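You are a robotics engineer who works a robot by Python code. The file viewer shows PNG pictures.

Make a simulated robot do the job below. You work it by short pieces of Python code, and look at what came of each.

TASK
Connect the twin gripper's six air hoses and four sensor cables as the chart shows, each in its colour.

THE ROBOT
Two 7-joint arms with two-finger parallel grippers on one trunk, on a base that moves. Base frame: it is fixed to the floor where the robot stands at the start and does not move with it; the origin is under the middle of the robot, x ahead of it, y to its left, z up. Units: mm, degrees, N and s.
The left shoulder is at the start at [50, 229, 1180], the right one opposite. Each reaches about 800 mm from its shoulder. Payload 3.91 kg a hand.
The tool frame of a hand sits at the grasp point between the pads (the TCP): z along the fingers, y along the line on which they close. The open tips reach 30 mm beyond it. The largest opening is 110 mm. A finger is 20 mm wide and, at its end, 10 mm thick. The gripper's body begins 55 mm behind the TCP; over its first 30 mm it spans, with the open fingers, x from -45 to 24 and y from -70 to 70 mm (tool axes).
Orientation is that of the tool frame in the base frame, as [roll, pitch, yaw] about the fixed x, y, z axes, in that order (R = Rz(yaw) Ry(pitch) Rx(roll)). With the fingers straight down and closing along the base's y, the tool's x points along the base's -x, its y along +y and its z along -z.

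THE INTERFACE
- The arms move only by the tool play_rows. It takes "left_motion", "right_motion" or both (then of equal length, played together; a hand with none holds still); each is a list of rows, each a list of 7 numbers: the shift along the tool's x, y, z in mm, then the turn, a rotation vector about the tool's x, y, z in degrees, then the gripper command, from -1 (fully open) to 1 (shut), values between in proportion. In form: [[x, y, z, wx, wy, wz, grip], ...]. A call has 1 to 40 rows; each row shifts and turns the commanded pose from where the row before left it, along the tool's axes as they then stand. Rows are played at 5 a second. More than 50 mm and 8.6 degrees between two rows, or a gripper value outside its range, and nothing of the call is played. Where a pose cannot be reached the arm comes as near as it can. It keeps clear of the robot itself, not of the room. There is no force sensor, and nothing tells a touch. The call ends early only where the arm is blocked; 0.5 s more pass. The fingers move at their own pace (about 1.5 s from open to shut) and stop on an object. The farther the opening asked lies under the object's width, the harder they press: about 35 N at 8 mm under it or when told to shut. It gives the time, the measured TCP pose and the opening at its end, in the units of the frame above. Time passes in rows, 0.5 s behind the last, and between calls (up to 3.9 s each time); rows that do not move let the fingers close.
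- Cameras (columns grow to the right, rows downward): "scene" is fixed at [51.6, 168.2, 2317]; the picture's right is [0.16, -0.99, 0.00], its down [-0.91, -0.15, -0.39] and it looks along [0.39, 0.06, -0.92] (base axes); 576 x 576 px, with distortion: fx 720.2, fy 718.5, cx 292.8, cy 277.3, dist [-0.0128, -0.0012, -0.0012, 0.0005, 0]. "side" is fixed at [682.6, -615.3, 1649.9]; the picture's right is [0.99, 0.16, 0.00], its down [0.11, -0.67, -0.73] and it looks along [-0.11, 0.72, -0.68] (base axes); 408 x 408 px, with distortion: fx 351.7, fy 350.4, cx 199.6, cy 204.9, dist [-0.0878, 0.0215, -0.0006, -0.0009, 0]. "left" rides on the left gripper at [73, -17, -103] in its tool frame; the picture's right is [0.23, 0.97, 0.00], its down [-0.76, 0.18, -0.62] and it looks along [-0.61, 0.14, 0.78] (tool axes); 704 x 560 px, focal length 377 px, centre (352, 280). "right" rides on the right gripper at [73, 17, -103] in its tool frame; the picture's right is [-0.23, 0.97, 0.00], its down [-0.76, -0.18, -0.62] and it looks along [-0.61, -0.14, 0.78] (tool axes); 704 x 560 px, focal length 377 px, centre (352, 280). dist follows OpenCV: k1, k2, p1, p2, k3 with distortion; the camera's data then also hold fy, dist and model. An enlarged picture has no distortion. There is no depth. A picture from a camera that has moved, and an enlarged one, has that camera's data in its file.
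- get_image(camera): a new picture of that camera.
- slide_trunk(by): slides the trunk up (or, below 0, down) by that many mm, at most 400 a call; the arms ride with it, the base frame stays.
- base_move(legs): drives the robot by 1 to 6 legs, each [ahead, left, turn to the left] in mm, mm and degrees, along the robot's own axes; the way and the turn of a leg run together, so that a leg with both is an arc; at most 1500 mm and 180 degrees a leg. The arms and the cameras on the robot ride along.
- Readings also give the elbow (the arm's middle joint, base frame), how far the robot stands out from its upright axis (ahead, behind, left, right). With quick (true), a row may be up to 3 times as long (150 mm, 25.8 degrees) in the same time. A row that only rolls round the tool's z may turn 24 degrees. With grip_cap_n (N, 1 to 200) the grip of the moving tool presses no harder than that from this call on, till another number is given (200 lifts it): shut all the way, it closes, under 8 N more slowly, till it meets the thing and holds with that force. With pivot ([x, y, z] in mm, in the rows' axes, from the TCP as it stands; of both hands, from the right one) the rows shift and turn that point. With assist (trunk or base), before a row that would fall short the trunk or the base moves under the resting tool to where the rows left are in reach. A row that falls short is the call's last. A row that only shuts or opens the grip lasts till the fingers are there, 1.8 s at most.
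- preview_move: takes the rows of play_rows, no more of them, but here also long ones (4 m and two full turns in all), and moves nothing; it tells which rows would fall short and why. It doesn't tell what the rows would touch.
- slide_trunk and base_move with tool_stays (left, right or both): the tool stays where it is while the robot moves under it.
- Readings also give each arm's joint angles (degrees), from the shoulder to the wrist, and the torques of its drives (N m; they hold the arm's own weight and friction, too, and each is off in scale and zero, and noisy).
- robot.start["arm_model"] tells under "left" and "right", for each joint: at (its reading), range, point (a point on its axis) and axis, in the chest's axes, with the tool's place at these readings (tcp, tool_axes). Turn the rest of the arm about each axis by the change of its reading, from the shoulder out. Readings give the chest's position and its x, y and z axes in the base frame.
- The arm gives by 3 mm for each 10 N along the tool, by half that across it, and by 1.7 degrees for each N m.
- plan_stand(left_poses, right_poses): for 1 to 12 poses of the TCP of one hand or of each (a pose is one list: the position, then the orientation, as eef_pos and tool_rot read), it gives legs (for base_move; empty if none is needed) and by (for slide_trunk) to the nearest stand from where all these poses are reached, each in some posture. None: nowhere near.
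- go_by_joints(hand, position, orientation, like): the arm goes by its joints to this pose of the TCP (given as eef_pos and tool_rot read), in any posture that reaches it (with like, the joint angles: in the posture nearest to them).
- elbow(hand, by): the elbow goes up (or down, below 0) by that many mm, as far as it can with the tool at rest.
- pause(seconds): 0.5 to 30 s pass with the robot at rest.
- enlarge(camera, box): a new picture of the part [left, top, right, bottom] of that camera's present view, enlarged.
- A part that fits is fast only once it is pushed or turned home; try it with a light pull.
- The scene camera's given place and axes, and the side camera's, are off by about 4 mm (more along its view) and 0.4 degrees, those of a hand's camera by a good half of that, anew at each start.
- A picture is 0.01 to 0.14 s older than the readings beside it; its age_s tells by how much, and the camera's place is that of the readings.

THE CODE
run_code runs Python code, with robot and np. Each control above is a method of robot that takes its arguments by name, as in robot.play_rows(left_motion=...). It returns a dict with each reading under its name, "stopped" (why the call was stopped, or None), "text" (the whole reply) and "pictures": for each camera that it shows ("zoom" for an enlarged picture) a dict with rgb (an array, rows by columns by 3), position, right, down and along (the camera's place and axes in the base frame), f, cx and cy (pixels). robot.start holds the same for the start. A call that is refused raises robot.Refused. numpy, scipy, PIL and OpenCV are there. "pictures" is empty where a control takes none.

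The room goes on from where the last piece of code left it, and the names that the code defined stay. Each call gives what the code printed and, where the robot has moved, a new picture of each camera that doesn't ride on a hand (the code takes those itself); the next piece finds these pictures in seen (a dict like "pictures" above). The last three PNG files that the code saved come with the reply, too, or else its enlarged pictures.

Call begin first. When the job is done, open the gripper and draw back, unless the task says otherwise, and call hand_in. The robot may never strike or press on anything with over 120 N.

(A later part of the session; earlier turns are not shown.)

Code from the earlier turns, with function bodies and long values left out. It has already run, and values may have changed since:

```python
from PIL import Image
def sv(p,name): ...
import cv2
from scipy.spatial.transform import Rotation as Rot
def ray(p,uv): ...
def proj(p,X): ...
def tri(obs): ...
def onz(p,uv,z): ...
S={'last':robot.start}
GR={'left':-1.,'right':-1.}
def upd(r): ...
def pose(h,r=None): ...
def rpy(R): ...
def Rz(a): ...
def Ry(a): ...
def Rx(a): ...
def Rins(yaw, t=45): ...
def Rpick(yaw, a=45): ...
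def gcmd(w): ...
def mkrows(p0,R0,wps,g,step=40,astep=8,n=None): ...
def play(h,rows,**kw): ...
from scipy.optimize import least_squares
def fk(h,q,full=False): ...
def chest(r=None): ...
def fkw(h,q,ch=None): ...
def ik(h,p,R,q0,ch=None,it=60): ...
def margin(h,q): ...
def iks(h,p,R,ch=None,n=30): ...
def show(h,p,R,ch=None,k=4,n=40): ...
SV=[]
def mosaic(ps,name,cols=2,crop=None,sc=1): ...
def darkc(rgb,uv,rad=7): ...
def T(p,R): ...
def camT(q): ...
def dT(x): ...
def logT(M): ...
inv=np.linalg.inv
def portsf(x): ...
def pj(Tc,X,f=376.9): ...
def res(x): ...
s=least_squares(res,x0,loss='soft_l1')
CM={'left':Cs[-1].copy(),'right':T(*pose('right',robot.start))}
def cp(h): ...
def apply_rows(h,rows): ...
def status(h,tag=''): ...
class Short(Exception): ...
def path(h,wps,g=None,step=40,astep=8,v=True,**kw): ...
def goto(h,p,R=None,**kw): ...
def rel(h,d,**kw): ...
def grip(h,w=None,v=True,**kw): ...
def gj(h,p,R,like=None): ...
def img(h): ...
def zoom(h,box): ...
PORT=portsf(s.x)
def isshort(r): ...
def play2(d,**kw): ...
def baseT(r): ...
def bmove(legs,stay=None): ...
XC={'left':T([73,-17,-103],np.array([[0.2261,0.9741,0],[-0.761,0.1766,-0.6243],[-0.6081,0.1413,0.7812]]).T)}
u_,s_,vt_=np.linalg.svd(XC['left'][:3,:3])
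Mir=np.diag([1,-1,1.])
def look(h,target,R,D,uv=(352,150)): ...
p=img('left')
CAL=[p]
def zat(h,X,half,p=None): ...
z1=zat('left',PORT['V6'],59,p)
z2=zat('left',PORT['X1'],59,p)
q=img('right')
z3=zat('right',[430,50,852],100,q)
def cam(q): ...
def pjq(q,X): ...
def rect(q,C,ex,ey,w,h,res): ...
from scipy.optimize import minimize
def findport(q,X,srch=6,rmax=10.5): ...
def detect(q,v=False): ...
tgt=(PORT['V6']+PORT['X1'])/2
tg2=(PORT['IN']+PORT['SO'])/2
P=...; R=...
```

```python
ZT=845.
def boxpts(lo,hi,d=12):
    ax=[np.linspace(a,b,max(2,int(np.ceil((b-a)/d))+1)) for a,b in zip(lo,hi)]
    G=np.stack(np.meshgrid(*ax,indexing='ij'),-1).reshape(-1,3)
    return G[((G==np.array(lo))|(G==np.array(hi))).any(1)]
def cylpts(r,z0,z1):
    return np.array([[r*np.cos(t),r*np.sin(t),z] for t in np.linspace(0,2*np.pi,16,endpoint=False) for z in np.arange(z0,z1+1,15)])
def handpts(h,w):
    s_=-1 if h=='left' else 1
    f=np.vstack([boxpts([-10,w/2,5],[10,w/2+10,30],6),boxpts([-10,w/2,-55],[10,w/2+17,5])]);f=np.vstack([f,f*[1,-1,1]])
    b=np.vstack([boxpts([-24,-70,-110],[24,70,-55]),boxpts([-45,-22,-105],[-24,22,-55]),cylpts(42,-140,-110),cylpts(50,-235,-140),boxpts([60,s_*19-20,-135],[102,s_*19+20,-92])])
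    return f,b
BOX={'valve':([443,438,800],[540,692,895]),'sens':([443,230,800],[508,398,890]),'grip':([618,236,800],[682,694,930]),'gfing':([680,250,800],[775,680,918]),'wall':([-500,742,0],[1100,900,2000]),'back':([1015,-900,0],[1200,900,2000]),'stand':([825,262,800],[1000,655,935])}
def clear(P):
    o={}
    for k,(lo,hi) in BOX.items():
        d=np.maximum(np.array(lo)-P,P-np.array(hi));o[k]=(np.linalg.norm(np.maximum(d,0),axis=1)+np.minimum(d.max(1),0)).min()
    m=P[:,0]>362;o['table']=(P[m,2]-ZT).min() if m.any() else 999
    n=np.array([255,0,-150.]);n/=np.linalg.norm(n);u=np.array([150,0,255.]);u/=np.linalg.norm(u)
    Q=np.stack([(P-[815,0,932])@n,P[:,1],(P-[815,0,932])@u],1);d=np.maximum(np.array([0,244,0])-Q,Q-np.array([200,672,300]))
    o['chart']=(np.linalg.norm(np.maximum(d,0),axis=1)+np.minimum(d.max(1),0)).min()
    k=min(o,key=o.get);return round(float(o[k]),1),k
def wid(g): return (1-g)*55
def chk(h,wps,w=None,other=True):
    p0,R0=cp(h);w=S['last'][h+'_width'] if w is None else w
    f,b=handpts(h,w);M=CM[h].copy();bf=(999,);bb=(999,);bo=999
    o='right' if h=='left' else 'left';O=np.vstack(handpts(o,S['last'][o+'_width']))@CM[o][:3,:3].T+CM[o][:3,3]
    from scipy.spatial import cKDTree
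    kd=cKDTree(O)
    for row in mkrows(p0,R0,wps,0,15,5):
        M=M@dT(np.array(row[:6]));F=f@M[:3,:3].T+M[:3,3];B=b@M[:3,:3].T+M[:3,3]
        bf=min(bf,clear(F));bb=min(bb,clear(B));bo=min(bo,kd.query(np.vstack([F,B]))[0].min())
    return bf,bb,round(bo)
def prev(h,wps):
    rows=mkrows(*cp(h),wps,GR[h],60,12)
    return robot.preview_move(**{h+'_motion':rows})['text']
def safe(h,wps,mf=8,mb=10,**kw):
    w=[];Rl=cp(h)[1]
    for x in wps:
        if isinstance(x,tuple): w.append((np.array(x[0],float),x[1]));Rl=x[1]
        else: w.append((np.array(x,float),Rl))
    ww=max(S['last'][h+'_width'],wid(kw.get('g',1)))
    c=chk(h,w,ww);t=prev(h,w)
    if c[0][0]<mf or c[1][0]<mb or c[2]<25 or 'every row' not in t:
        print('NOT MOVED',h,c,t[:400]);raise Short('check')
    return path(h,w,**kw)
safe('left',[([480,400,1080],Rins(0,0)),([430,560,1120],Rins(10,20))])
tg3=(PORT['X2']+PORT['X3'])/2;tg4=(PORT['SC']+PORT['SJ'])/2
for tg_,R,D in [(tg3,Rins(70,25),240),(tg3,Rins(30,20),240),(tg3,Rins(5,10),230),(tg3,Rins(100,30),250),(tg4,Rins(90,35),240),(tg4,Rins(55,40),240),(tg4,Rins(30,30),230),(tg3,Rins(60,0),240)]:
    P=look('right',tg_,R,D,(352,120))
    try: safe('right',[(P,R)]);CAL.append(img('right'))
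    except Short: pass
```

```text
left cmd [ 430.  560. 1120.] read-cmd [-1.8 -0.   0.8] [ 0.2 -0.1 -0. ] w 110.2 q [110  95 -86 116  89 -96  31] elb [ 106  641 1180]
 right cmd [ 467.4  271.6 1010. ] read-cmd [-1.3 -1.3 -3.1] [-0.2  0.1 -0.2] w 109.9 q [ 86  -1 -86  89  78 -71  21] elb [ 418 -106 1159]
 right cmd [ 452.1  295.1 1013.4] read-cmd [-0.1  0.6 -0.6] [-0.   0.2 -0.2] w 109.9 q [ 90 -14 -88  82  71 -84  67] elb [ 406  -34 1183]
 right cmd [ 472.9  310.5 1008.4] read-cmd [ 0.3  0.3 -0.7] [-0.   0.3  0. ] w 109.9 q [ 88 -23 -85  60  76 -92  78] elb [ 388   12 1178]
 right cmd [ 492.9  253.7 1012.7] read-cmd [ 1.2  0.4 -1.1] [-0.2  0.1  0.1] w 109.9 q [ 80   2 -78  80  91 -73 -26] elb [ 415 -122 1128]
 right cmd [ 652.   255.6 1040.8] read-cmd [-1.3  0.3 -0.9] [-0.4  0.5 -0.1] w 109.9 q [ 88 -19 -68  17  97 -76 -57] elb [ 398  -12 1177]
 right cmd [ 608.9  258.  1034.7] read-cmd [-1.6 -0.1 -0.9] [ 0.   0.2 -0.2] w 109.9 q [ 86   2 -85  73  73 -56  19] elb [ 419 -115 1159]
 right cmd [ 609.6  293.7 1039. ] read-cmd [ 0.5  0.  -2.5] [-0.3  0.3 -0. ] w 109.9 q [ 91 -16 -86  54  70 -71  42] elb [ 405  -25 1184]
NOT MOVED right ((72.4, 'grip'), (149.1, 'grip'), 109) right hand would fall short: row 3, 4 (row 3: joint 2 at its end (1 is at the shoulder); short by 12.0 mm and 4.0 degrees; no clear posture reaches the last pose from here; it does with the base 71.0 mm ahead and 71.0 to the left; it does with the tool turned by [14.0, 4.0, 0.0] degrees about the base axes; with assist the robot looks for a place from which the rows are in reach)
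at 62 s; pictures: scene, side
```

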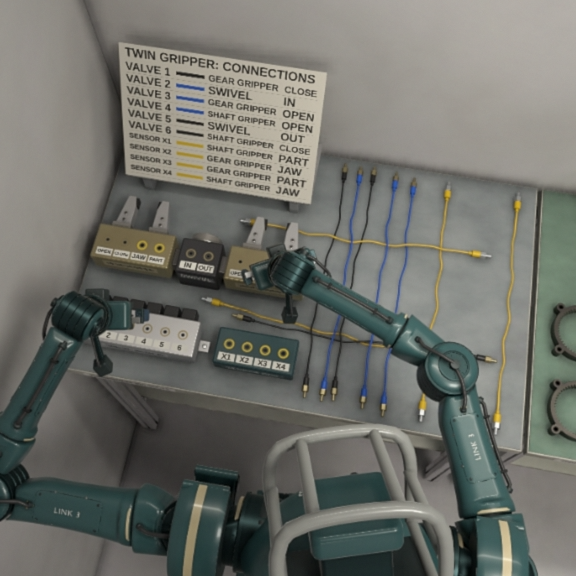

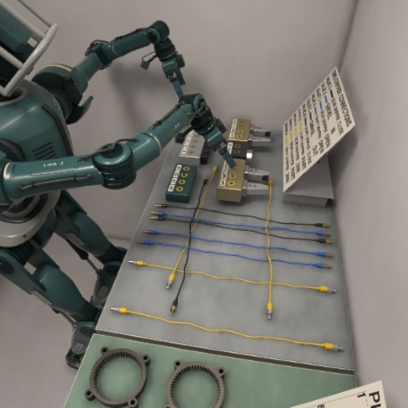

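```python
ALL=SV+CAL
for q in ALL: q['det']=detect(q)
print([len(q['det']) for q in ALL])
XC0={h:XC[h].copy() for h in XC}
grp=[0]*len(SV)+[1 if q['hand']=='left' else 2 for q in CAL]
def unpack(x):
    P=portsf(np.r_[x[:13],1]);X={'left':XC0['left']@dT(x[13:19]),'right':XC0['right']@dT(x[19:25])};G=x[25:43].reshape(3,6);E=x[43:].reshape(-1,6);return P,X,G,E
def toolT(q,g,e):
    M=q['cm']@dT(g*[0,0,0,1,1,1]);M=M.copy();M[:3,3]+=g[:3]+e[:3];M[:3,:3]=Rot.from_rotvec(np.radians(e[3:])).as_matrix()@M[:3,:3];return M
def res(x):
    P,X,G,E=unpack(x);r=[]
    for q,g,e in zip(ALL,grp,E):
        M=toolT(q,G[g],e);Tc=M@X[q['hand']]
        for k,c in q['det'].items():r+=list((pj(Tc,P[k])[0]-c)/0.2)
        pm,Rm=q['pose'];r+=list((pm-M[:3,3])/0.9);r+=list(np.degrees(Rot.from_matrix(Rm@M[:3,:3].T).as_rotvec())/0.15)
    r+=list((E/[.4,.4,.6,.12,.12,.12]).ravel());r+=list((G/[2,2,2,.3,.3,.3]).ravel());r+=list(x[13:25]/([1.7,1.7,1.7,.2,.2,.2]*2))
    return np.array(r)
x0=np.r_[s.x[:13],np.zeros(30+6*len(ALL))]
s2=least_squares(res,x0,loss='soft_l1');P_,X_,G_,E_=unpack(s2.x)
cov=np.linalg.inv(s2.jac.T@s2.jac);sd_=np.sqrt(np.diag(cov))
print(s2.x[:13],sd_[:13]);print(s2.x[13:25],sd_[13:25]);print(G_);print(E_);print(X_['left'][:3,3],X_['right'][:3,3],s2.cost,len(s2.fun))
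```

```text
[15, 11, 6, 8, 8, 8, 7, 7, 6, 8, 6, 8, 6, 5, 6, 8, 12, 5, 8, 7, 6, 6]
[488.04 660.94 895.41  -1.16 482.26 373.02 890.37  -1.16 658.27 669.49 930.49  -1.16  68.99] [0.43 0.37 0.53 0.06 0.34 0.36 0.52 0.07 0.44 0.38 0.54 0.06 0.06]
[ 1.    0.58  1.6  -0.14  0.02 -0.01  0.29  1.37  2.82 -0.29  0.02 -0.01] [0.36 0.46 0.35 0.07 0.06 0.06 0.41 0.63 0.43 0.08 0.08 0.07]
[[-0.39 -0.1   0.24  0.09  0.08 -0.08]
 [ 0.07  0.44  0.83 -0.11 -0.07  0.09]
 [-0.48 -0.05 -1.35 -0.02  0.24  0.1 ]]
[[ 0.37  0.25 -0.45 -0.03  0.02 -0.15]
 [ 0.15  0.01 -0.26 -0.12 -0.03  0.21]
 [-0.58  0.05  0.47 -0.02  0.1   0.1 ]
 [ 0.32 -0.49 -0.56  0.05 -0.01 -0.09]
 [-0.12 -0.19  0.6  -0.01 -0.06 -0.03]
 [-0.1   0.25 -0.39 -0.01  0.14  0.15]
 [-0.14 -0.01  1.43  0.1  -0.1  -0.07]
 [ 0.18  0.23 -0.14  0.    0.01 -0.01]
 [ 0.12 -0.29  0.07  0.1   0.09 -0.17]
 [ 0.15 -0.09 -0.44  0.16 -0.2   0.06]
 [ 0.57 -0.4   0.11  0.02 -0.08  0.39]
 [ 0.09  0.82  0.54  0.22 -0.14 -0.05]
 [-0.21 -0.02  1.15  0.14  0.02 -0.11]
 [-0.81  0.29 -0.71  0.03  0.05  0.15]
 [-0.37 -0.16 -0.09 -0.1   0.05  0.1 ]
 [-0.37 -0.16 -0.97 -0.01 -0.   -0.05]
 [-0.23  0.74  0.25 -0.03  0.03 -0.05]
 [ 0.55 -0.14  0.25 -0.03 -0.01 -0.02]
 [ 0.85  0.16  0.37  0.07 -0.03  0.14]
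 [-0.7   0.33 -0.25 -0.1   0.39  0.06]
 [-0.2  -0.54  0.28  0.19 -0.01 -0.07]
 [ 0.42 -0.17 -0.52 -0.2   0.01  0.05]]
[  71.82  -15.7  -102.11] [  70.18   16.63 -101.65] 71.3316962463092 628
at 62 s; pictures: none, as the robot has not moved
```

```python
XC=X_;PORT=P_;ZT=845.4
for h,g in(('left',G_[1]),('right',G_[2])):
    CM[h]=CM[h]@dT(g*[0,0,0,1,1,1]);CM[h][:3,3]+=g[:3]
print({k:np.round(v,1) for k,v in PORT.items()})
safe('right',[([550,0,1100],Rins(20,20)),([480,-250,1100],Rins(0,20))])
qq=cam(q) if False else q
PB2=onz(z3,(1325-704,890-560),ZT+8);print(PB2)
show('left',[455,67,930],Rpick(180),k=6)
print(prev('left',[(np.array([450,300,1080.]),Rins(0,0)),(np.array([455,67,930.]),Rpick(180))]))
```

```text
{'V1': array([488. , 660.9, 895.4]), 'V2': array([487.3, 622.9, 895.4]), 'V3': array([486.5, 585. , 895.4]), 'V4': array([485.7, 547. , 895.4]), 'V5': array([485. , 509. , 895.4]), 'V6': array([484.2, 471. , 895.4]), 'X1': array([482.3, 373. , 890.4]), 'X2': array([481.5, 335. , 890.4]), 'X3': array([480.7, 297. , 890.4]), 'X4': array([480. , 259. , 890.4]), 'GO': array([658.3, 669.5, 930.5]), 'GC': array([657.5, 631.5, 930.5]), 'GJ': array([656.7, 593.5, 930.5]), 'GP': array([656. , 555.5, 930.5]), 'IN': array([654.6, 486.5, 930.5]), 'OUT': array([653.8, 448.5, 930.5]), 'SO': array([652.4, 379.6, 930.5]), 'SC': array([651.6, 341.6, 930.5]), 'SJ': array([650.9, 303.6, 930.5]), 'SP': array([650.1, 265.6, 930.5])}
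 right cmd [ 480. -250. 1100.] read-cmd [ 0.1 -1.3 -0.5] [0.3 0.2 0.2] w 109.9 q [ 92  79 -73 119  87 -91  40] elb [ 189 -431 1188]
[431.65  86.52 853.4 ]
left [455  67 930] 7
   m 16 q [  85.   -2. -107.   55.  -47.   99. -125.] elb [ 417.  298. 1149.]
   m 12 q [  81.   -1.  -99.   55.  -55.  103. -123.] elb [ 415.  303. 1130.]
   m 8 q [  76.   -1.  -90.   55.  -63.  107. -120.] elb [ 411.  304. 1109.]
   m 0 q [  68.   -2.  -74.   55.  -79.  115. -117.] elb [ 398.  299. 1071.]
   m 0 q [  68.   -2.  -74.   55.  -79.  115. -117.] elb [ 398.  299. 1071.]
   m 0 q [  68.   -2.  -74.   55.  101. -115.   63.] elb [ 398.  299. 1071.]
every row is in reach
at 65 s; pictures: scene, side
```

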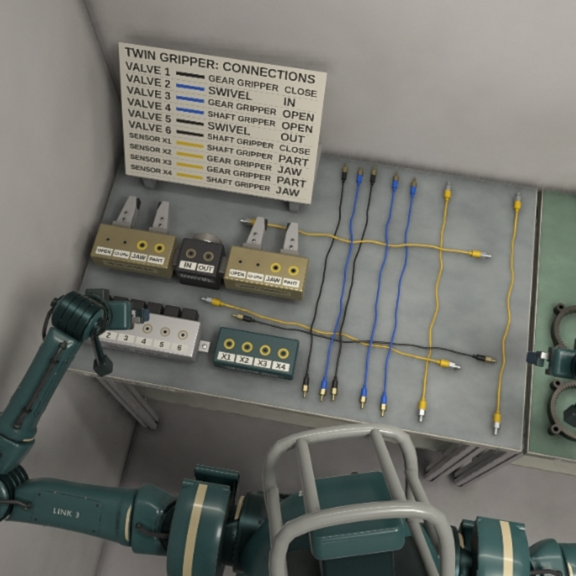

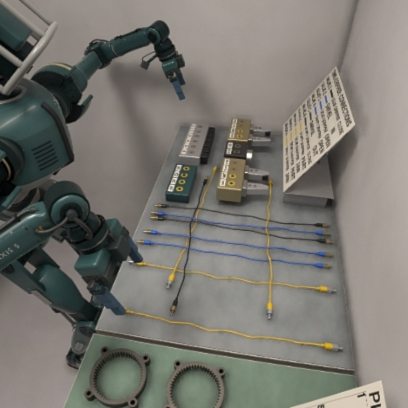

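```python
safe('left',[([450,300,1080.],Rins(0,0)),([450,110,960.],Rpick(180))],g=gcmd(40))
pa=zat('left',[425,86,853],90)
safe('left',[([450,86,915.],Rpick(180))])
pb=img('left');pc=zat('left',[425,86,853],100,pb)
mosaic([pa,pb,pc],'a.png')
```

```text
left cmd [450. 110. 960.] read-cmd [ 0.3 -1.1 -0.1] [0.1 0.3 0.1] w 40.3 q [  83    8  -97   67  126 -104   61] elb [ 417  353 1145]
 left cmd [450.  86. 915.] read-cmd [ 0.  -0.6 -2.4] [0.1 0.2 0.1] w 40.3 q [  78    2  -98   59  122 -102   58] elb [ 416  321 1120]
at 69 s; pictures: scene, side, a.png
```

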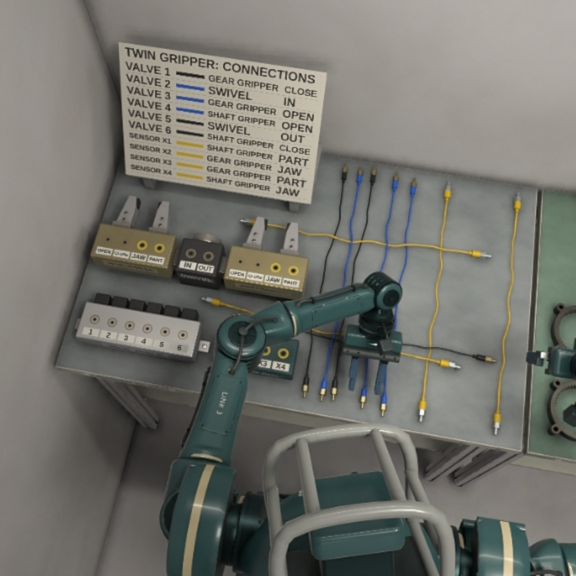

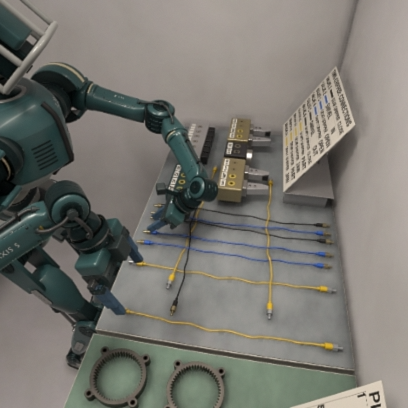

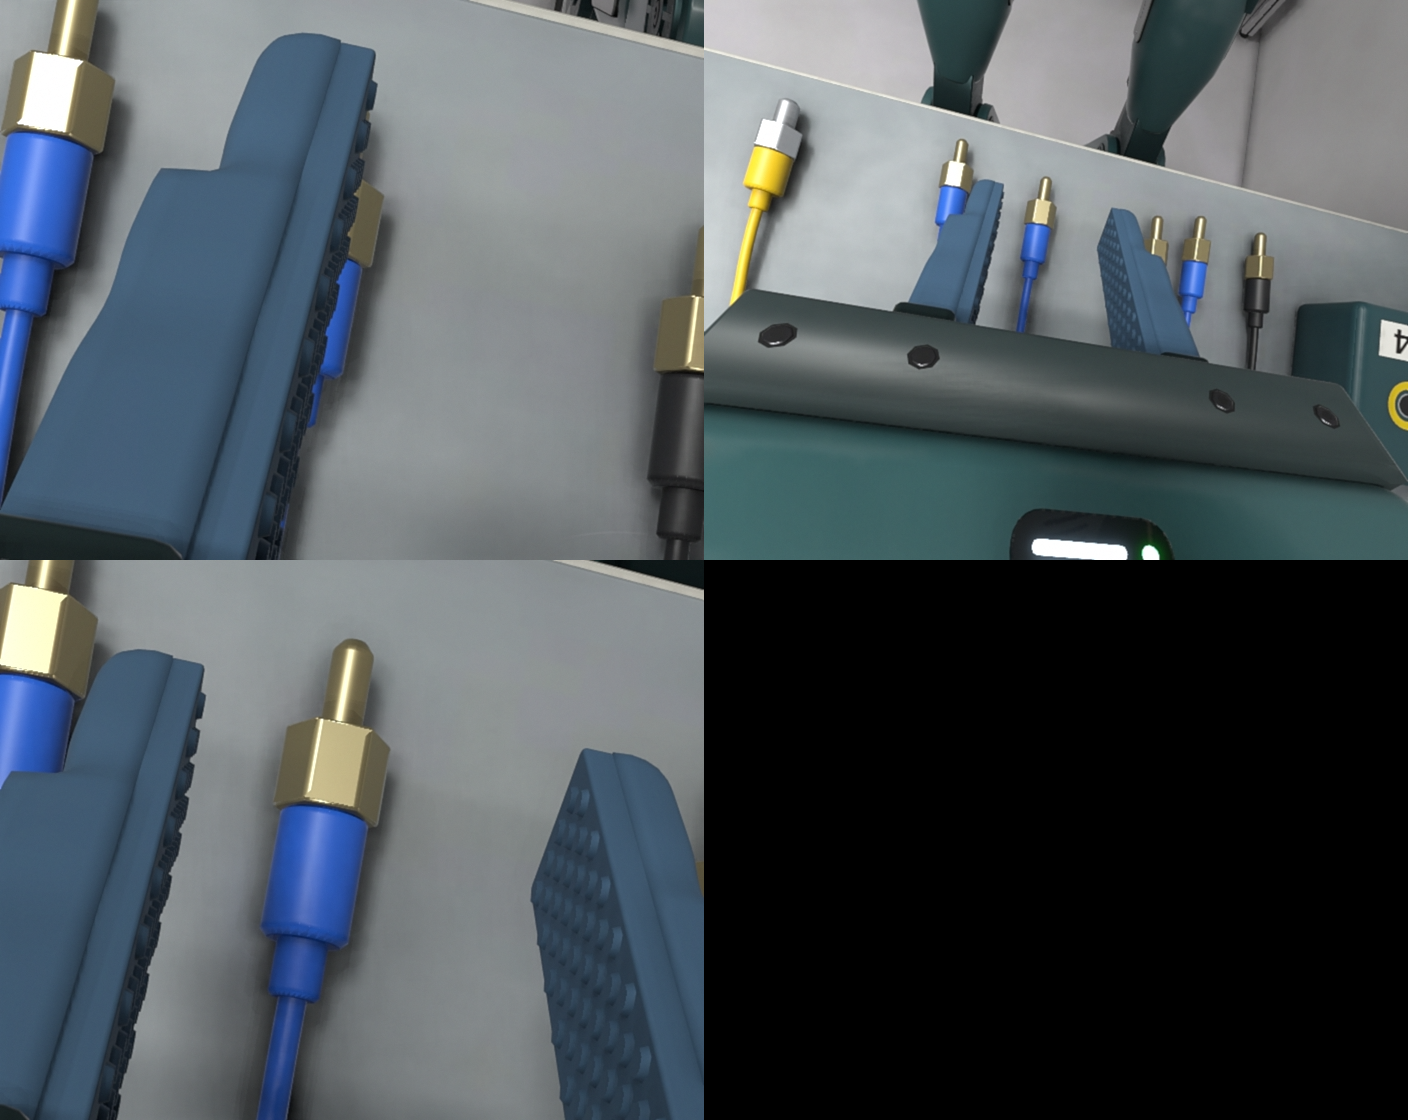

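```python
z3c=dict(z3);z3c['cm']=z3['cm']@dT(G_[2]*[0,0,0,1,1,1]);z3c['cm'][:3,3]+=G_[2][:3]
print(tri([(cam(z3c),(1371-704,572-560)),(cam(pc),(354,645-560))]),tri([(cam(z3c),(1277-704,1003-560)),(cam(pc),(294,988-560))]))
def grid(I,w,h,res,step=5):
    I=I.copy()
    for x in np.arange(-100,101,step):
        u=int(round((x+w/2)/res))
        if 0<=u<I.shape[1]:
            cv2.line(I,(u,0),(u,8 if x%10 else 16),(255,0,0),1)
            if x%10==0:cv2.putText(I,str(x),(u+2,26),0,.4,(255,0,0))
        u=int(round((x+h/2)/res))
        if 0<=u<I.shape[0]:
            cv2.line(I,(0,u),(8 if x%10 else 16,u),(255,0,0),1)
            if x%10==0:cv2.putText(I,str(x),(18,u+4),0,.4,(255,0,0))
    return I
I=grid(rect(cam(pc),[425,86,853],[1,0,0],[0,-1,0],90,36,.1),90,36,.1)
I2=grid(rect(cam(z3c),[425,86,853],[1,0,0],[0,-1,0],90,36,.1),90,36,.1)
py=zat('left',[425,-25,855],59,pb)
I3=grid(rect(cam(py),[425,-25,855],[1,0,0],[0,-1,0],90,50,.1),90,50,.1)
Image.fromarray(np.vstack([I,I2,I3])).save('a.png')
```

```text
(array([398.97,  82.57, 856.03]), [0.87, 0.87]) (array([448.92,  82.76, 855.2 ]), [0.79, 0.79])
at 69 s; pictures: a.png
```

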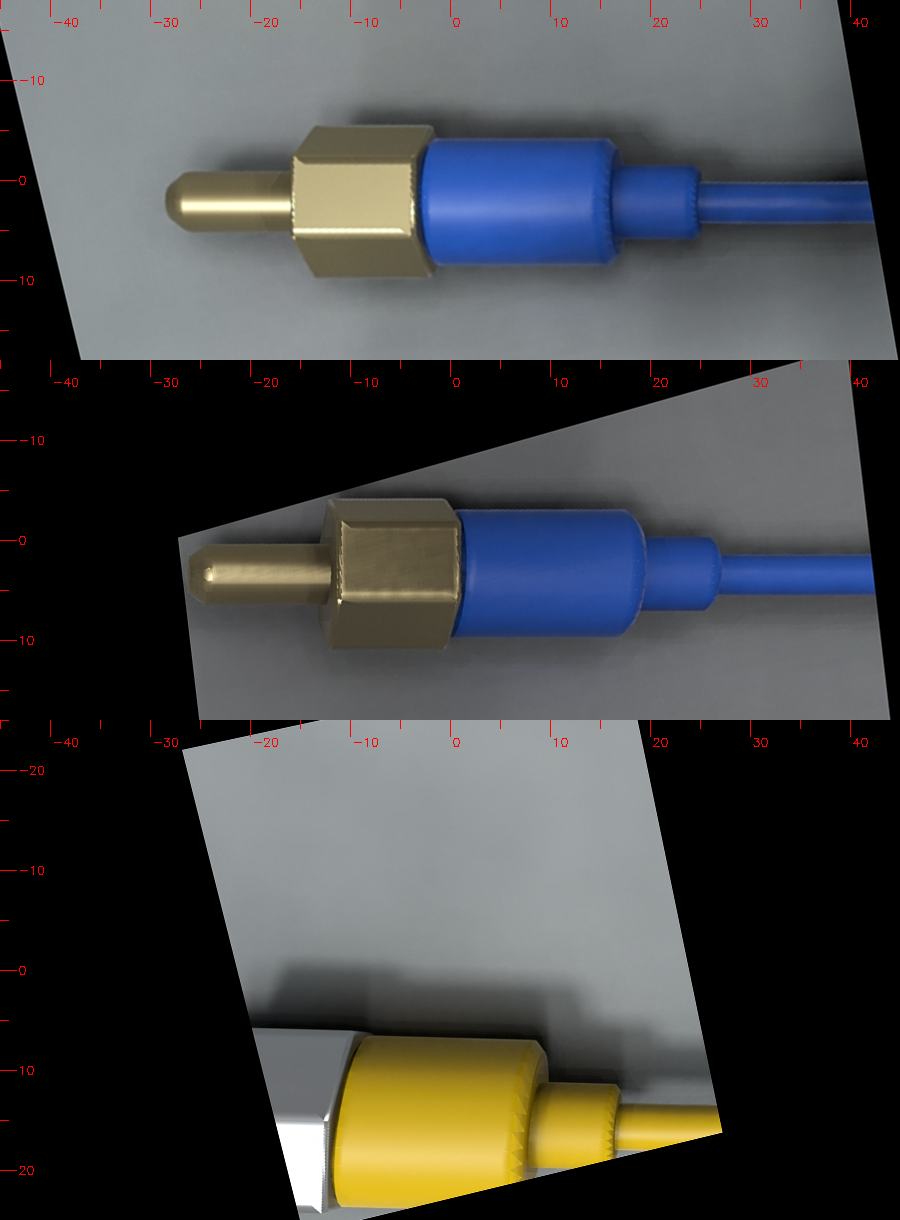

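```python
safe('right',[([430,-150,980],Rins(50,30)),([425,-70,910],Rins(85,42))])
q=img('right');qa=zat('right',[425,84,858],70,q);qb=zat('right',[425,-37,858],130,q)
mosaic([q,qa,qb],'a.png')
```

```text
right cmd [425. -70. 910.] read-cmd [ 0.5 -2.1 -0.9] [ 0.1 -0.2  0.1] w 109.9 q [ 67  70 -90 120 104 -43 -51] elb [ 222 -412 1135]
at 72 s; pictures: scene, side, a.png
```

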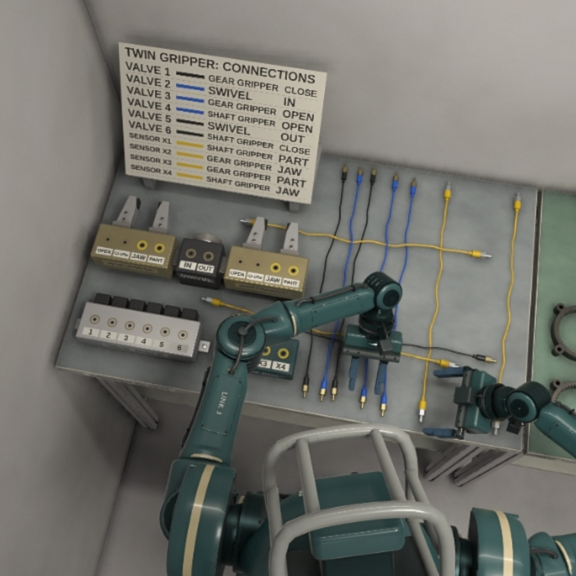

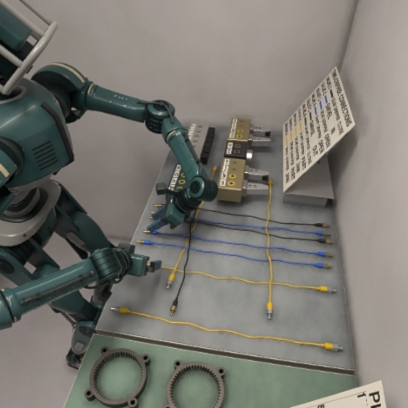

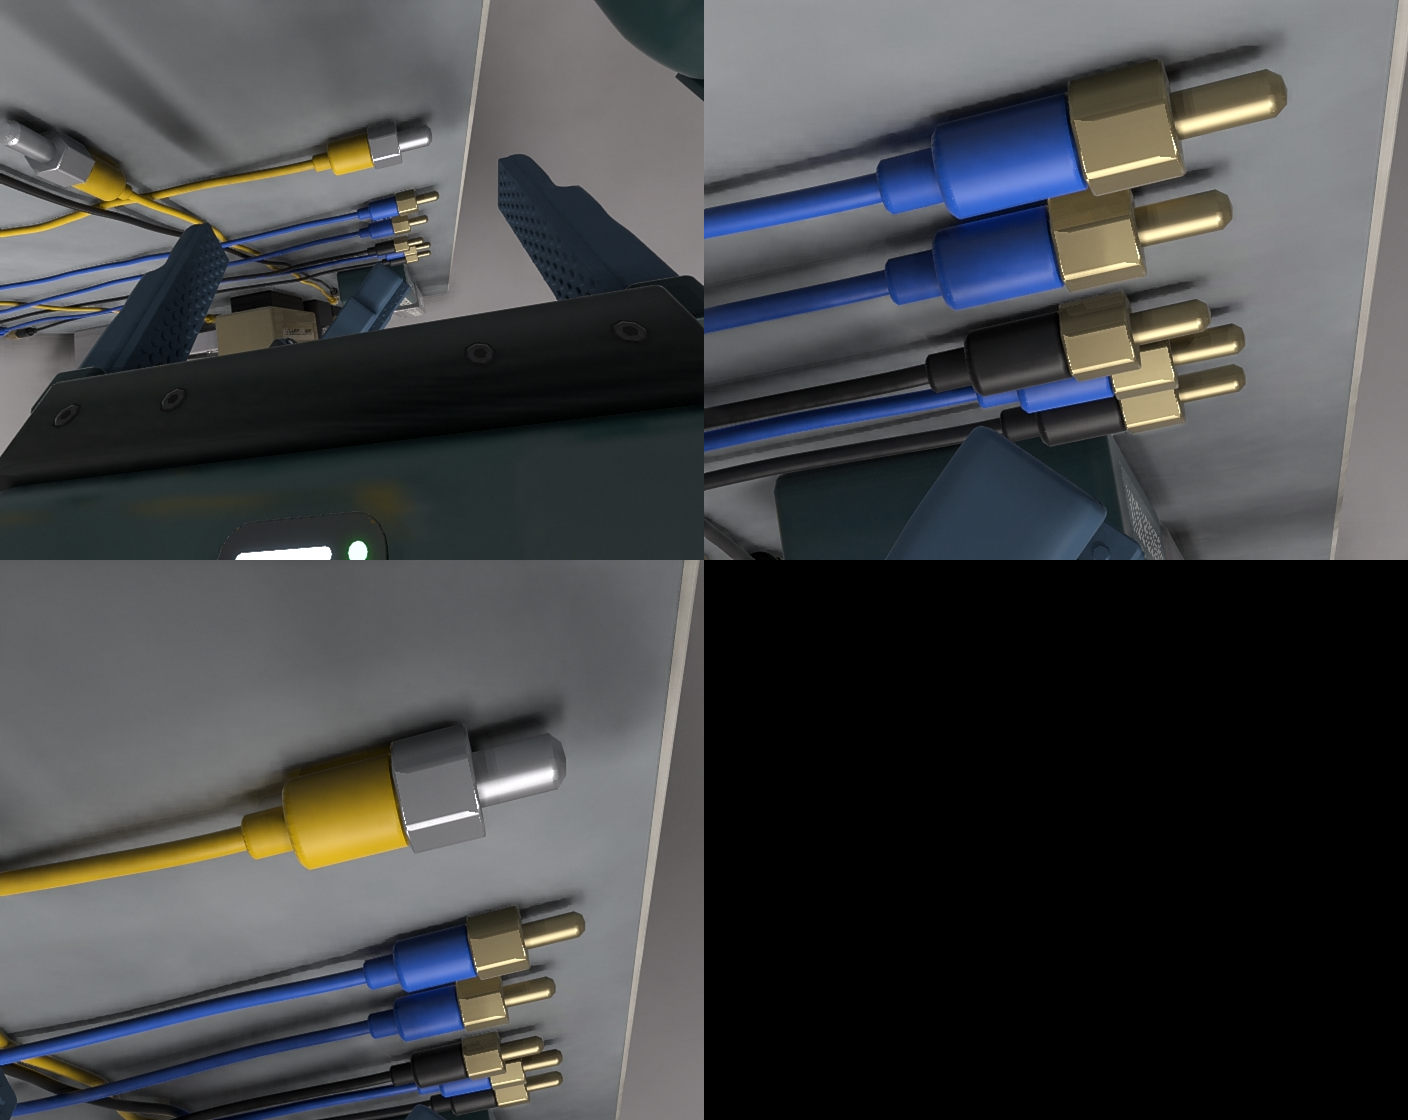

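```python
A=tri([(cam(qa),(1232-704,208)),(cam(pc),(354,644-560))]);B=tri([(cam(qa),(887-704,282)),(cam(pc),(294,990-560))]);print(A,B)
Pl,Rl=cp('left');print('corner',Pl+Rl@[-10,0,30],Rl[:,0],Rl[:,2])
I=grid(rect(cam(qa),[425,83.7,860],[1,0,0],[0,0,-1],90,40,.1),90,40,.1)
I2=grid(rect(cam(qa),[435,58,890],[1,0,0],[0,0,-1],90,30,.1),90,30,.1)
Ay=tri([(cam(qb),(566,760-560)),(cam(pb),(790-704,100))]);By=tri([(cam(qb),(245,838-560)),(cam(pb),(758-704,207))]);print(Ay,By)
d=(By[0]-Ay[0]);d/=np.linalg.norm(d)
I3=grid(rect(cam(qb),Ay[0]+d*30,d,np.cross(d,cam(qb)['position']-Ay[0])/np.linalg.norm(np.cross(d,cam(qb)['position']-Ay[0])),90,30,.1),90,30,.1)
Image.fromarray(np.vstack([I,I2,I3])).save('a.png')
```

```text
(array([398.61,  83.36, 856.39]), [0.06, 0.06]) (array([449.94,  83.3 , 855.88]), [0.9, 0.9])
corner [435.86  86.   886.72] [-0.71  0.    0.71] [-0.71  0.   -0.71]
(array([390.07, -37.67, 858.27]), [0.03, 0.03]) (array([441.55, -39.47, 857.39]), [0.55, 0.55])
at 72 s; pictures: a.png
```

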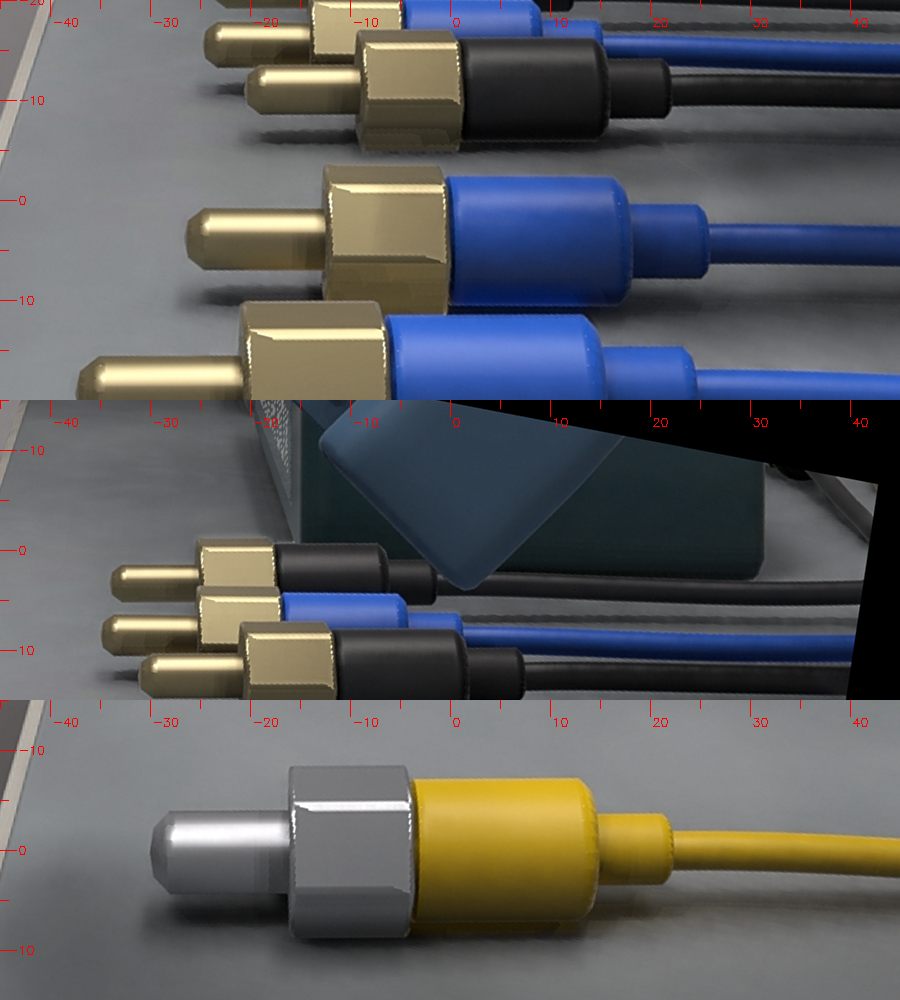

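```python
ZT=849.5
COR=np.array([-10,0,30.])
def pickpose(tip,yaw,sc=36,zc=850.3,a=45):
    d=np.array([np.cos(np.radians(yaw)),np.sin(np.radians(yaw)),0]);R=Rpick(yaw,a)
    c=np.array(tip,float)-d*sc;c[2]=zc
    return c-R@COR,R
P,R=pickpose([398.3,83.4,856],180.0);print(P)
grip('left',26)
safe('left',[(P+[0,0,14],R)],mf=0)
goto('left',P+[0,0,2],R,step=5)
qa=zat('right',[430,84,860],70);pb=zat('left',[425,84,856],100)
mosaic([qa,pb],'a.png')
```

```text
[448.44  83.4  878.58]
left width 26.2
 left cmd [448.4  83.4 892.6] read-cmd [-0.  -1.  -0.2] [0.1 0.1 0.1] w 26.2 q [  78    1 -102   56  124 -100   55] elb [ 414  312 1112]
 left cmd [448.4  83.4 880.6] read-cmd [0.5 0.  0.5] [0.1 0.1 0.1] w 26.2 q [  77    0 -102   55  123  -99   54] elb [ 410  310 1109]
at 74 s; pictures: scene, side, a.png
```

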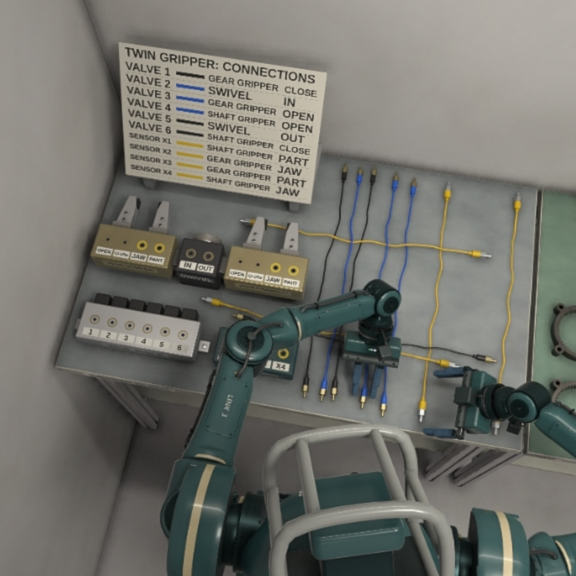

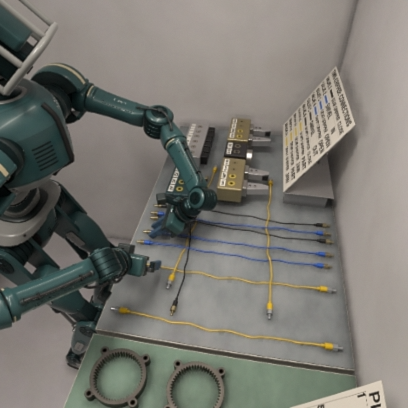

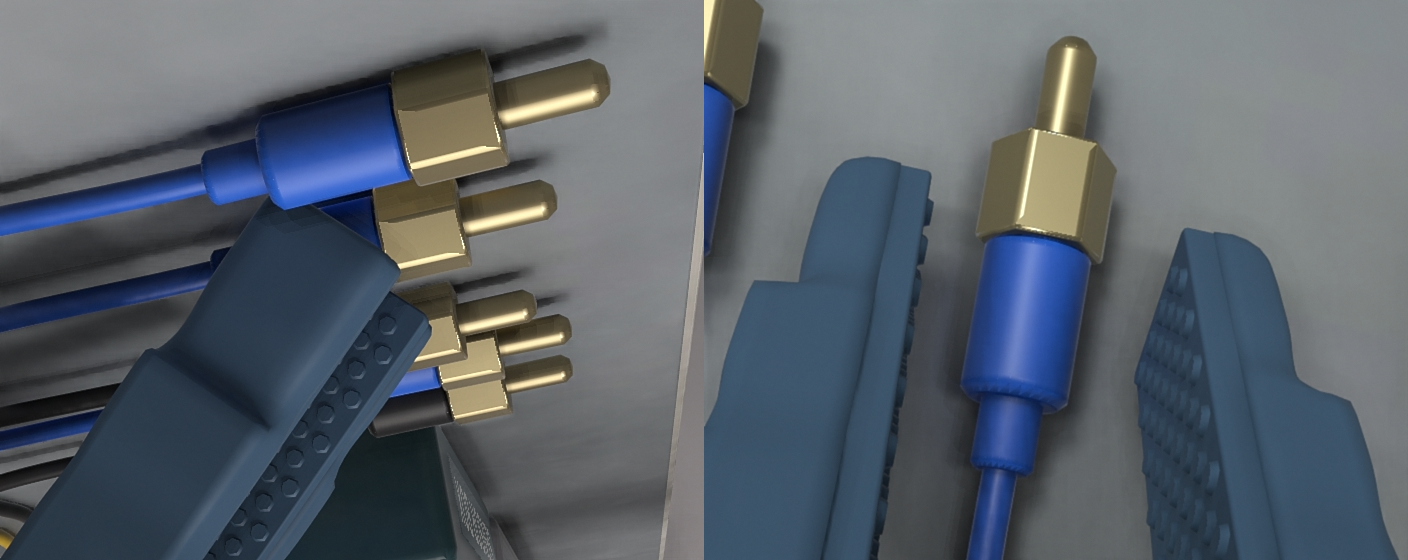

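```python
goto('left',P,R,step=5)
p_before=zat('left',[425,84,856],100)
grip('left')
p_after=zat('left',[425,84,856],100);q_after=zat('right',[430,84,860],70)
rel('left',[0,0,40],step=15)
pb=zat('left',[425,84,896],100);qa=zat('right',[430,84,896],70)
mosaic([p_after,q_after,pb,qa],'a.png')
```

```text
left cmd [448.4  83.4 878.6] read-cmd [ 1.6  0.1 -0.1] [0.1 0.  0.2] w 26.2 q [  77    0 -102   55  123  -99   54] elb [ 412  308 1104]
left width 10.6
 left cmd [448.4  83.4 918.6] read-cmd [ 0.1 -1.2 -0.6] [0.1 0.  0.2] w 10.6 q [  80    2 -100   60  124 -101   58] elb [ 419  323 1125]
at 76 s; pictures: scene, side, a.png
```

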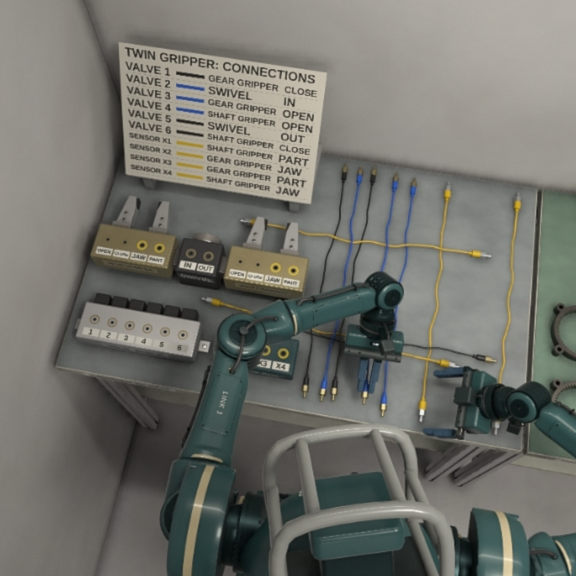

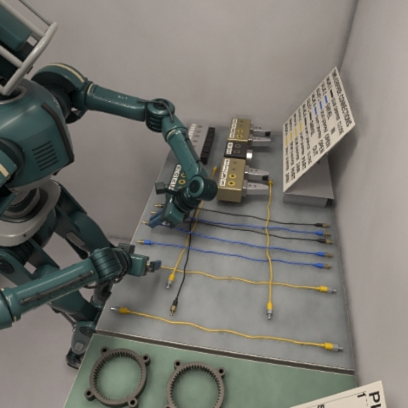

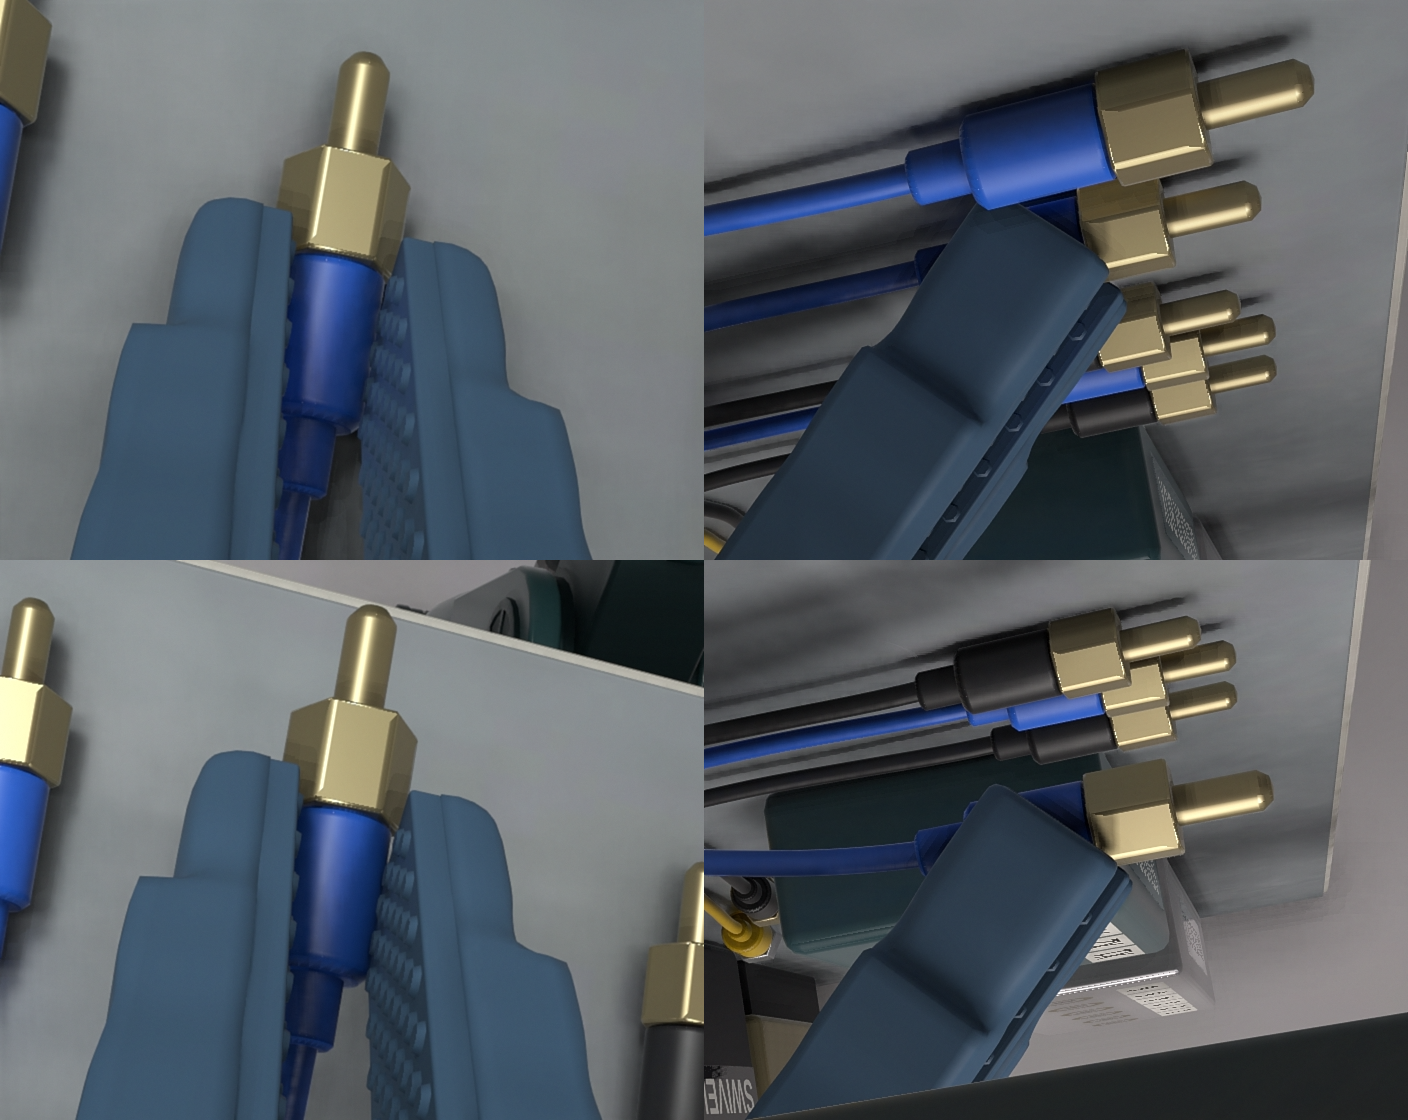

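```python
DIM={'air':dict(rp=3.,rt=1.5,rh=7.5,rs=6.25,rr=3.6,z=856.2),'sen':dict(rp=4.,rt=2.2,rh=8.5,rs=7.2,rr=3.6,z=857.3)}
def unit(v): v=np.array(v,float);return v/np.linalg.norm(v)
def mpts(c,tip,d,kind,mode):
    "model edge points (3d) and the 3d direction across the edge"
    D=DIM[kind];o=[];C=c['position']
    v=C-tip;vp=v-d*(v@d);L=np.linalg.norm(vp);e=vp/L;n=np.cross(d,e)
    def sil(s,r):
        k=r/L
        for sg in(1,-1): o.append((tip-d*s+r*(k*e+sg*np.sqrt(1-k*k)*n),sg*n))
    for s_ in np.arange(3,10.1,1):sil(s_,D['rp'])
    if mode!='hand':
        for s_ in np.arange(30,41.1,1.5):sil(s_,D['rs'])
        for s_ in(48,49.5,51):sil(s_,D['rr'])
    ca=(v@d)/L  # >0: seen from the tip side
    cands=[(0+D['rt']*abs(ca),tip-np.sign(ca)*e*D['rt']),(-2+D['rp']*abs(ca),tip-2*d-np.sign(ca)*e*D['rp'])]
    pt=max(cands,key=lambda x:x[0])[1]
    for k in(-.5,0,.5,-.25,.25):o.append((pt+n*k,d))
    if (C-(tip-26*d))@d<5:
        for a in np.radians([-30,-15,0,15,30]):o.append((tip-26.15*d+D['rs']*(np.cos(a)*e+np.sin(a)*n),d,'col'))
    return o
def edges(c,tip,d,kind,mode,srch):
    I=c.setdefault('_f',cv2.GaussianBlur(c['rgb'].astype(np.float32),(0,0),1.0));out=[]
    for j,m in enumerate(mpts(c,tip,d,kind,mode)):
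        X,n=m[:2];u=pjq(c,X)[0];u2=pjq(c,X+n)[0];sc_=np.linalg.norm(u2-u);nn=(u2-u)/sc_;tt=np.array([-nn[1],nn[0]])
        ts=np.arange(-srch*sc_-1,srch*sc_+1.01,.5);G=u[None,None]+ts[None,:,None]*nn+np.array([-1.5,0,1.5])[:,None,None]*tt-.5
        if G.min()<1 or G[...,0].max()>I.shape[1]-2 or G[...,1].max()>I.shape[0]-2: continue
        v=cv2.remap(I,G[...,0].astype(np.float32),G[...,1].astype(np.float32),cv2.INTER_LINEAR).mean(0)
        ch_=v/(v.sum(1,keepdims=True)+30)
        g=np.linalg.norm(np.gradient(v,axis=0),axis=1)*(0.15 if len(m)>2 else .5)+np.linalg.norm(np.gradient(ch_,axis=0),axis=1)*600
        g=g*np.exp(-.5*(ts/sc_/srch)**2*.7)
        k=int(np.argmax(g[1:-1]))+1;dd=(g[k-1]-g[k+1])/(2*(g[k-1]-2*g[k]+g[k+1])-1e-9)
        if g[k]>.8: out.append((j,u+nn*(ts[k]+np.clip(dd,-1,1)*.5),nn,sc_))
    return out
def fitplug(cs,tip,d,kind,modes,sig=(5,5,.3,10,.5),up=(0,0,1),srch=(2.,1.2,.6,.4),piv=36):
    "sig: along, across, up, yaw deg, tilt deg; about the grip point"
    tip=np.array(tip,float);d=unit(d);up=unit(np.array(up,float)-d*(np.array(up,float)@d));n=np.cross(up,d);g0=tip-d*piv
    def mk(x):
        dd=unit(d+n*np.tan(np.radians(x[3]))+up*np.tan(np.radians(x[4])));return g0+d*x[0]+n*x[1]+up*x[2]+dd*piv,dd
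    x=np.zeros(5)
    for sr in srch:
        E=[edges(c,*mk(x),kind,m,sr) for c,m in zip(cs,modes)]
        def rs(x):
            r=[]
            for c,m,e in zip(cs,modes,E):
                M=mpts(c,*mk(x),kind,m);U=pjq(c,np.array([a[0] for a in M]))
                r+=[(U[j]-u)@nn/sc_/.12 for j,u,nn,sc_ in e if j<len(U)]
            r=np.array(r);return np.r_[np.sign(r)*np.sqrt(2*np.log1p(r*r/2)),x/np.array(sig)]
        o=least_squares(rs,x,diff_step=None);x=o.x
    return (*mk(x),x,float(np.median(np.abs(o.fun[:-5]))*.12),len(o.fun)-5)
def overlay(c,tip,d,kind,col=(255,0,0)):
    I=c['rgb'].copy();D=DIM[kind];v=c['position']-tip;e=unit(v-d*(v@d));n=np.cross(d,e)
    prof=[(0,D['rt']),(2,D['rp']),(14,D['rp']),(14,D['rh']),(26,D['rh']),(26,D['rs']),(44,D['rs']),(44,D['rr']),(52,D['rr'])]
    P=[tip-d*s+n*r for s,r in prof]+[tip-d*s-n*r for s,r in prof[::-1]]
    U=pjq(c,np.array(P))-.5;cv2.polylines(I,[np.round(U*16).astype(np.int32)],True,col,1,cv2.LINE_AA,4);return I
t0=np.array([398.3,83.4,856.2]);d0=np.array([-1.,0,0])
f=fitplug([cam(pc)],t0,d0,'air',['table']);print(f)
f=fitplug([cam(p_before)],t0,d0,'air',['table']);print(f)
f1=fitplug([cam(p_before)],t0,d0,'air',['table'],sig=(5,5,5,10,5));print(f1)
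f2=fitplug([cam(p_after)],t0,d0,'air',['hand'],sig=(5,5,5,10,5));print(f2)
f3=fitplug([cam(pb)],t0+[0,0,40],d0,'air',['hand'],sig=(5,5,5,10,5));print(f3)
f4=fitplug([cam(pb),cam(qa)],t0+[0,0,40],d0,'air',['hand','hand'],sig=(5,5,5,10,5));print(f4)
mosaic([overlay(cam(p_before),*f[:2],'air'),overlay(cam(qa),*f4[:2],'air')],'a.png')
```

```text
(array([398.17,  83.68, 855.41]), array([-1.  ,  0.  , -0.01]), array([ 0.13, -0.22, -0.36, -0.09, -0.68]), 0.041580464351528124, 48)
(array([397.46,  83.35, 855.33]), array([-1.  ,  0.  , -0.01]), array([ 0.84,  0.17, -0.4 , -0.19, -0.74]), 0.03959336823981604, 48)
(array([395.9 ,  83.66, 852.25]), array([-1.  ,  0.  ,  0.02]), array([ 2.41, -0.21, -4.75, -0.09,  1.28]), 0.040702626008870334, 48)
(array([396.05,  83.58, 852.7 ]), array([-1.  , -0.02,  0.02]), array([ 2.26, -0.75, -4.31,  0.91,  1.3 ]), 0.019623786434305932, 26)
(array([395.96,  83.55, 892.5 ]), array([-1.  , -0.01,  0.02]), array([ 2.35, -0.6 , -4.42,  0.72,  1.15]), 0.013260480690747145, 26)
(array([397.6 ,  83.2 , 895.66]), array([-1.  , -0.01, -0.02]), array([ 0.71, -0.17,  0.17,  0.58, -1.12]), 0.07479242817271713, 42)
at 76 s; pictures: a.png
```

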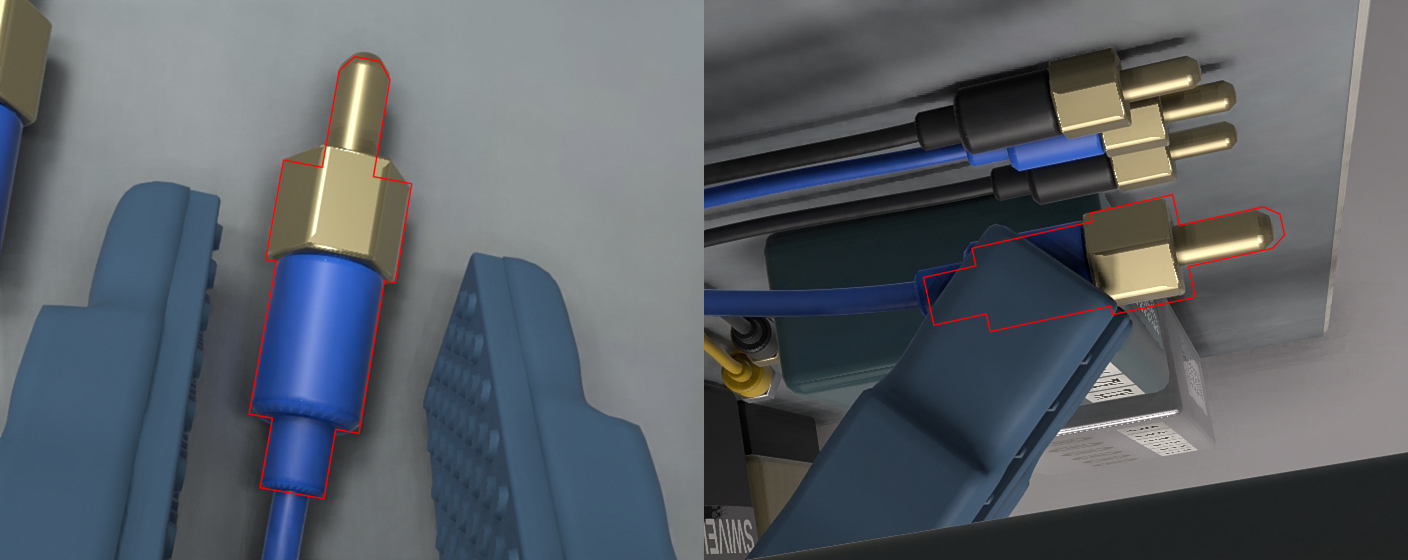

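```python
DIM['air'].update(rp=2.925,rs=6.09,rr=3.5);DIM['sen'].update(rp=3.925,rs=7.05,rr=3.5)
for c,m,dz in((pc,'table',0),(p_before,'table',0),(p_after,'hand',0),(pb,'hand',40)):
    print(fitplug([cam(c)],t0+[0,0,dz],d0,'air',[m],sig=(5,5,5,10,5))[2:])
HOLD={}
def sethold(h,q,tip,d,kind):
    M=inv(q['cm']);HOLD[h]=dict(tip=M[:3,:3]@tip+M[:3,3],d=M[:3,:3]@d,kind=kind,pic=q);print('hold',h,HOLD[h]['tip'],HOLD[h]['d'])
f=fitplug([cam(p_after)],t0,d0,'air',['hand'],sig=(5,5,.1,.5,.2));print(f);sethold('left',p_after,f[0],f[1],'air')
safe('right',[([430,-150,1000],Rins(50,30))])
safe('left',[([430,100,1020],Rpick(180,30)),([400,220,1100],Rins(0,0))],step=25)
```

```text
(array([-0.42, -0.07,  1.74, -0.17, -2.02]), 0.016872540079139083, 48)
(array([ 1.1 ,  0.2 , -0.92, -0.3 , -0.82]), 0.036147475574790484, 48)
(array([ 0.9 , -0.32, -0.36,  0.66, -0.86]), 0.01647289631737577, 26)
(array([ 0.95, -0.16, -0.35,  0.47, -1.06]), 0.01049395397012764, 26)
(array([397.63,  83.3 , 855.96]), array([-1.  , -0.  , -0.01]), array([ 0.67,  0.01, -0.04,  0.15, -0.31]), 0.04721124623483049, 26)
hold left [19.93 -0.1  51.93] [ 0.7  -0.    0.71]
 right cmd [ 430. -150. 1000.] read-cmd [-0.7  0.1  1.4] [-0.1  0.1 -0. ] w 109.9 q [ 81  85 -84 134  88 -58  -1] elb [ 155 -432 1174]
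 left cmd [ 400.  220. 1100.] read-cmd [-0.7 -0.5  0. ] [0.3 0.1 0.2] w 10.6 q [111  40 -90 122 111 -93  83] elb [ 342  512 1268]
at 81 s; pictures: scene, side
```

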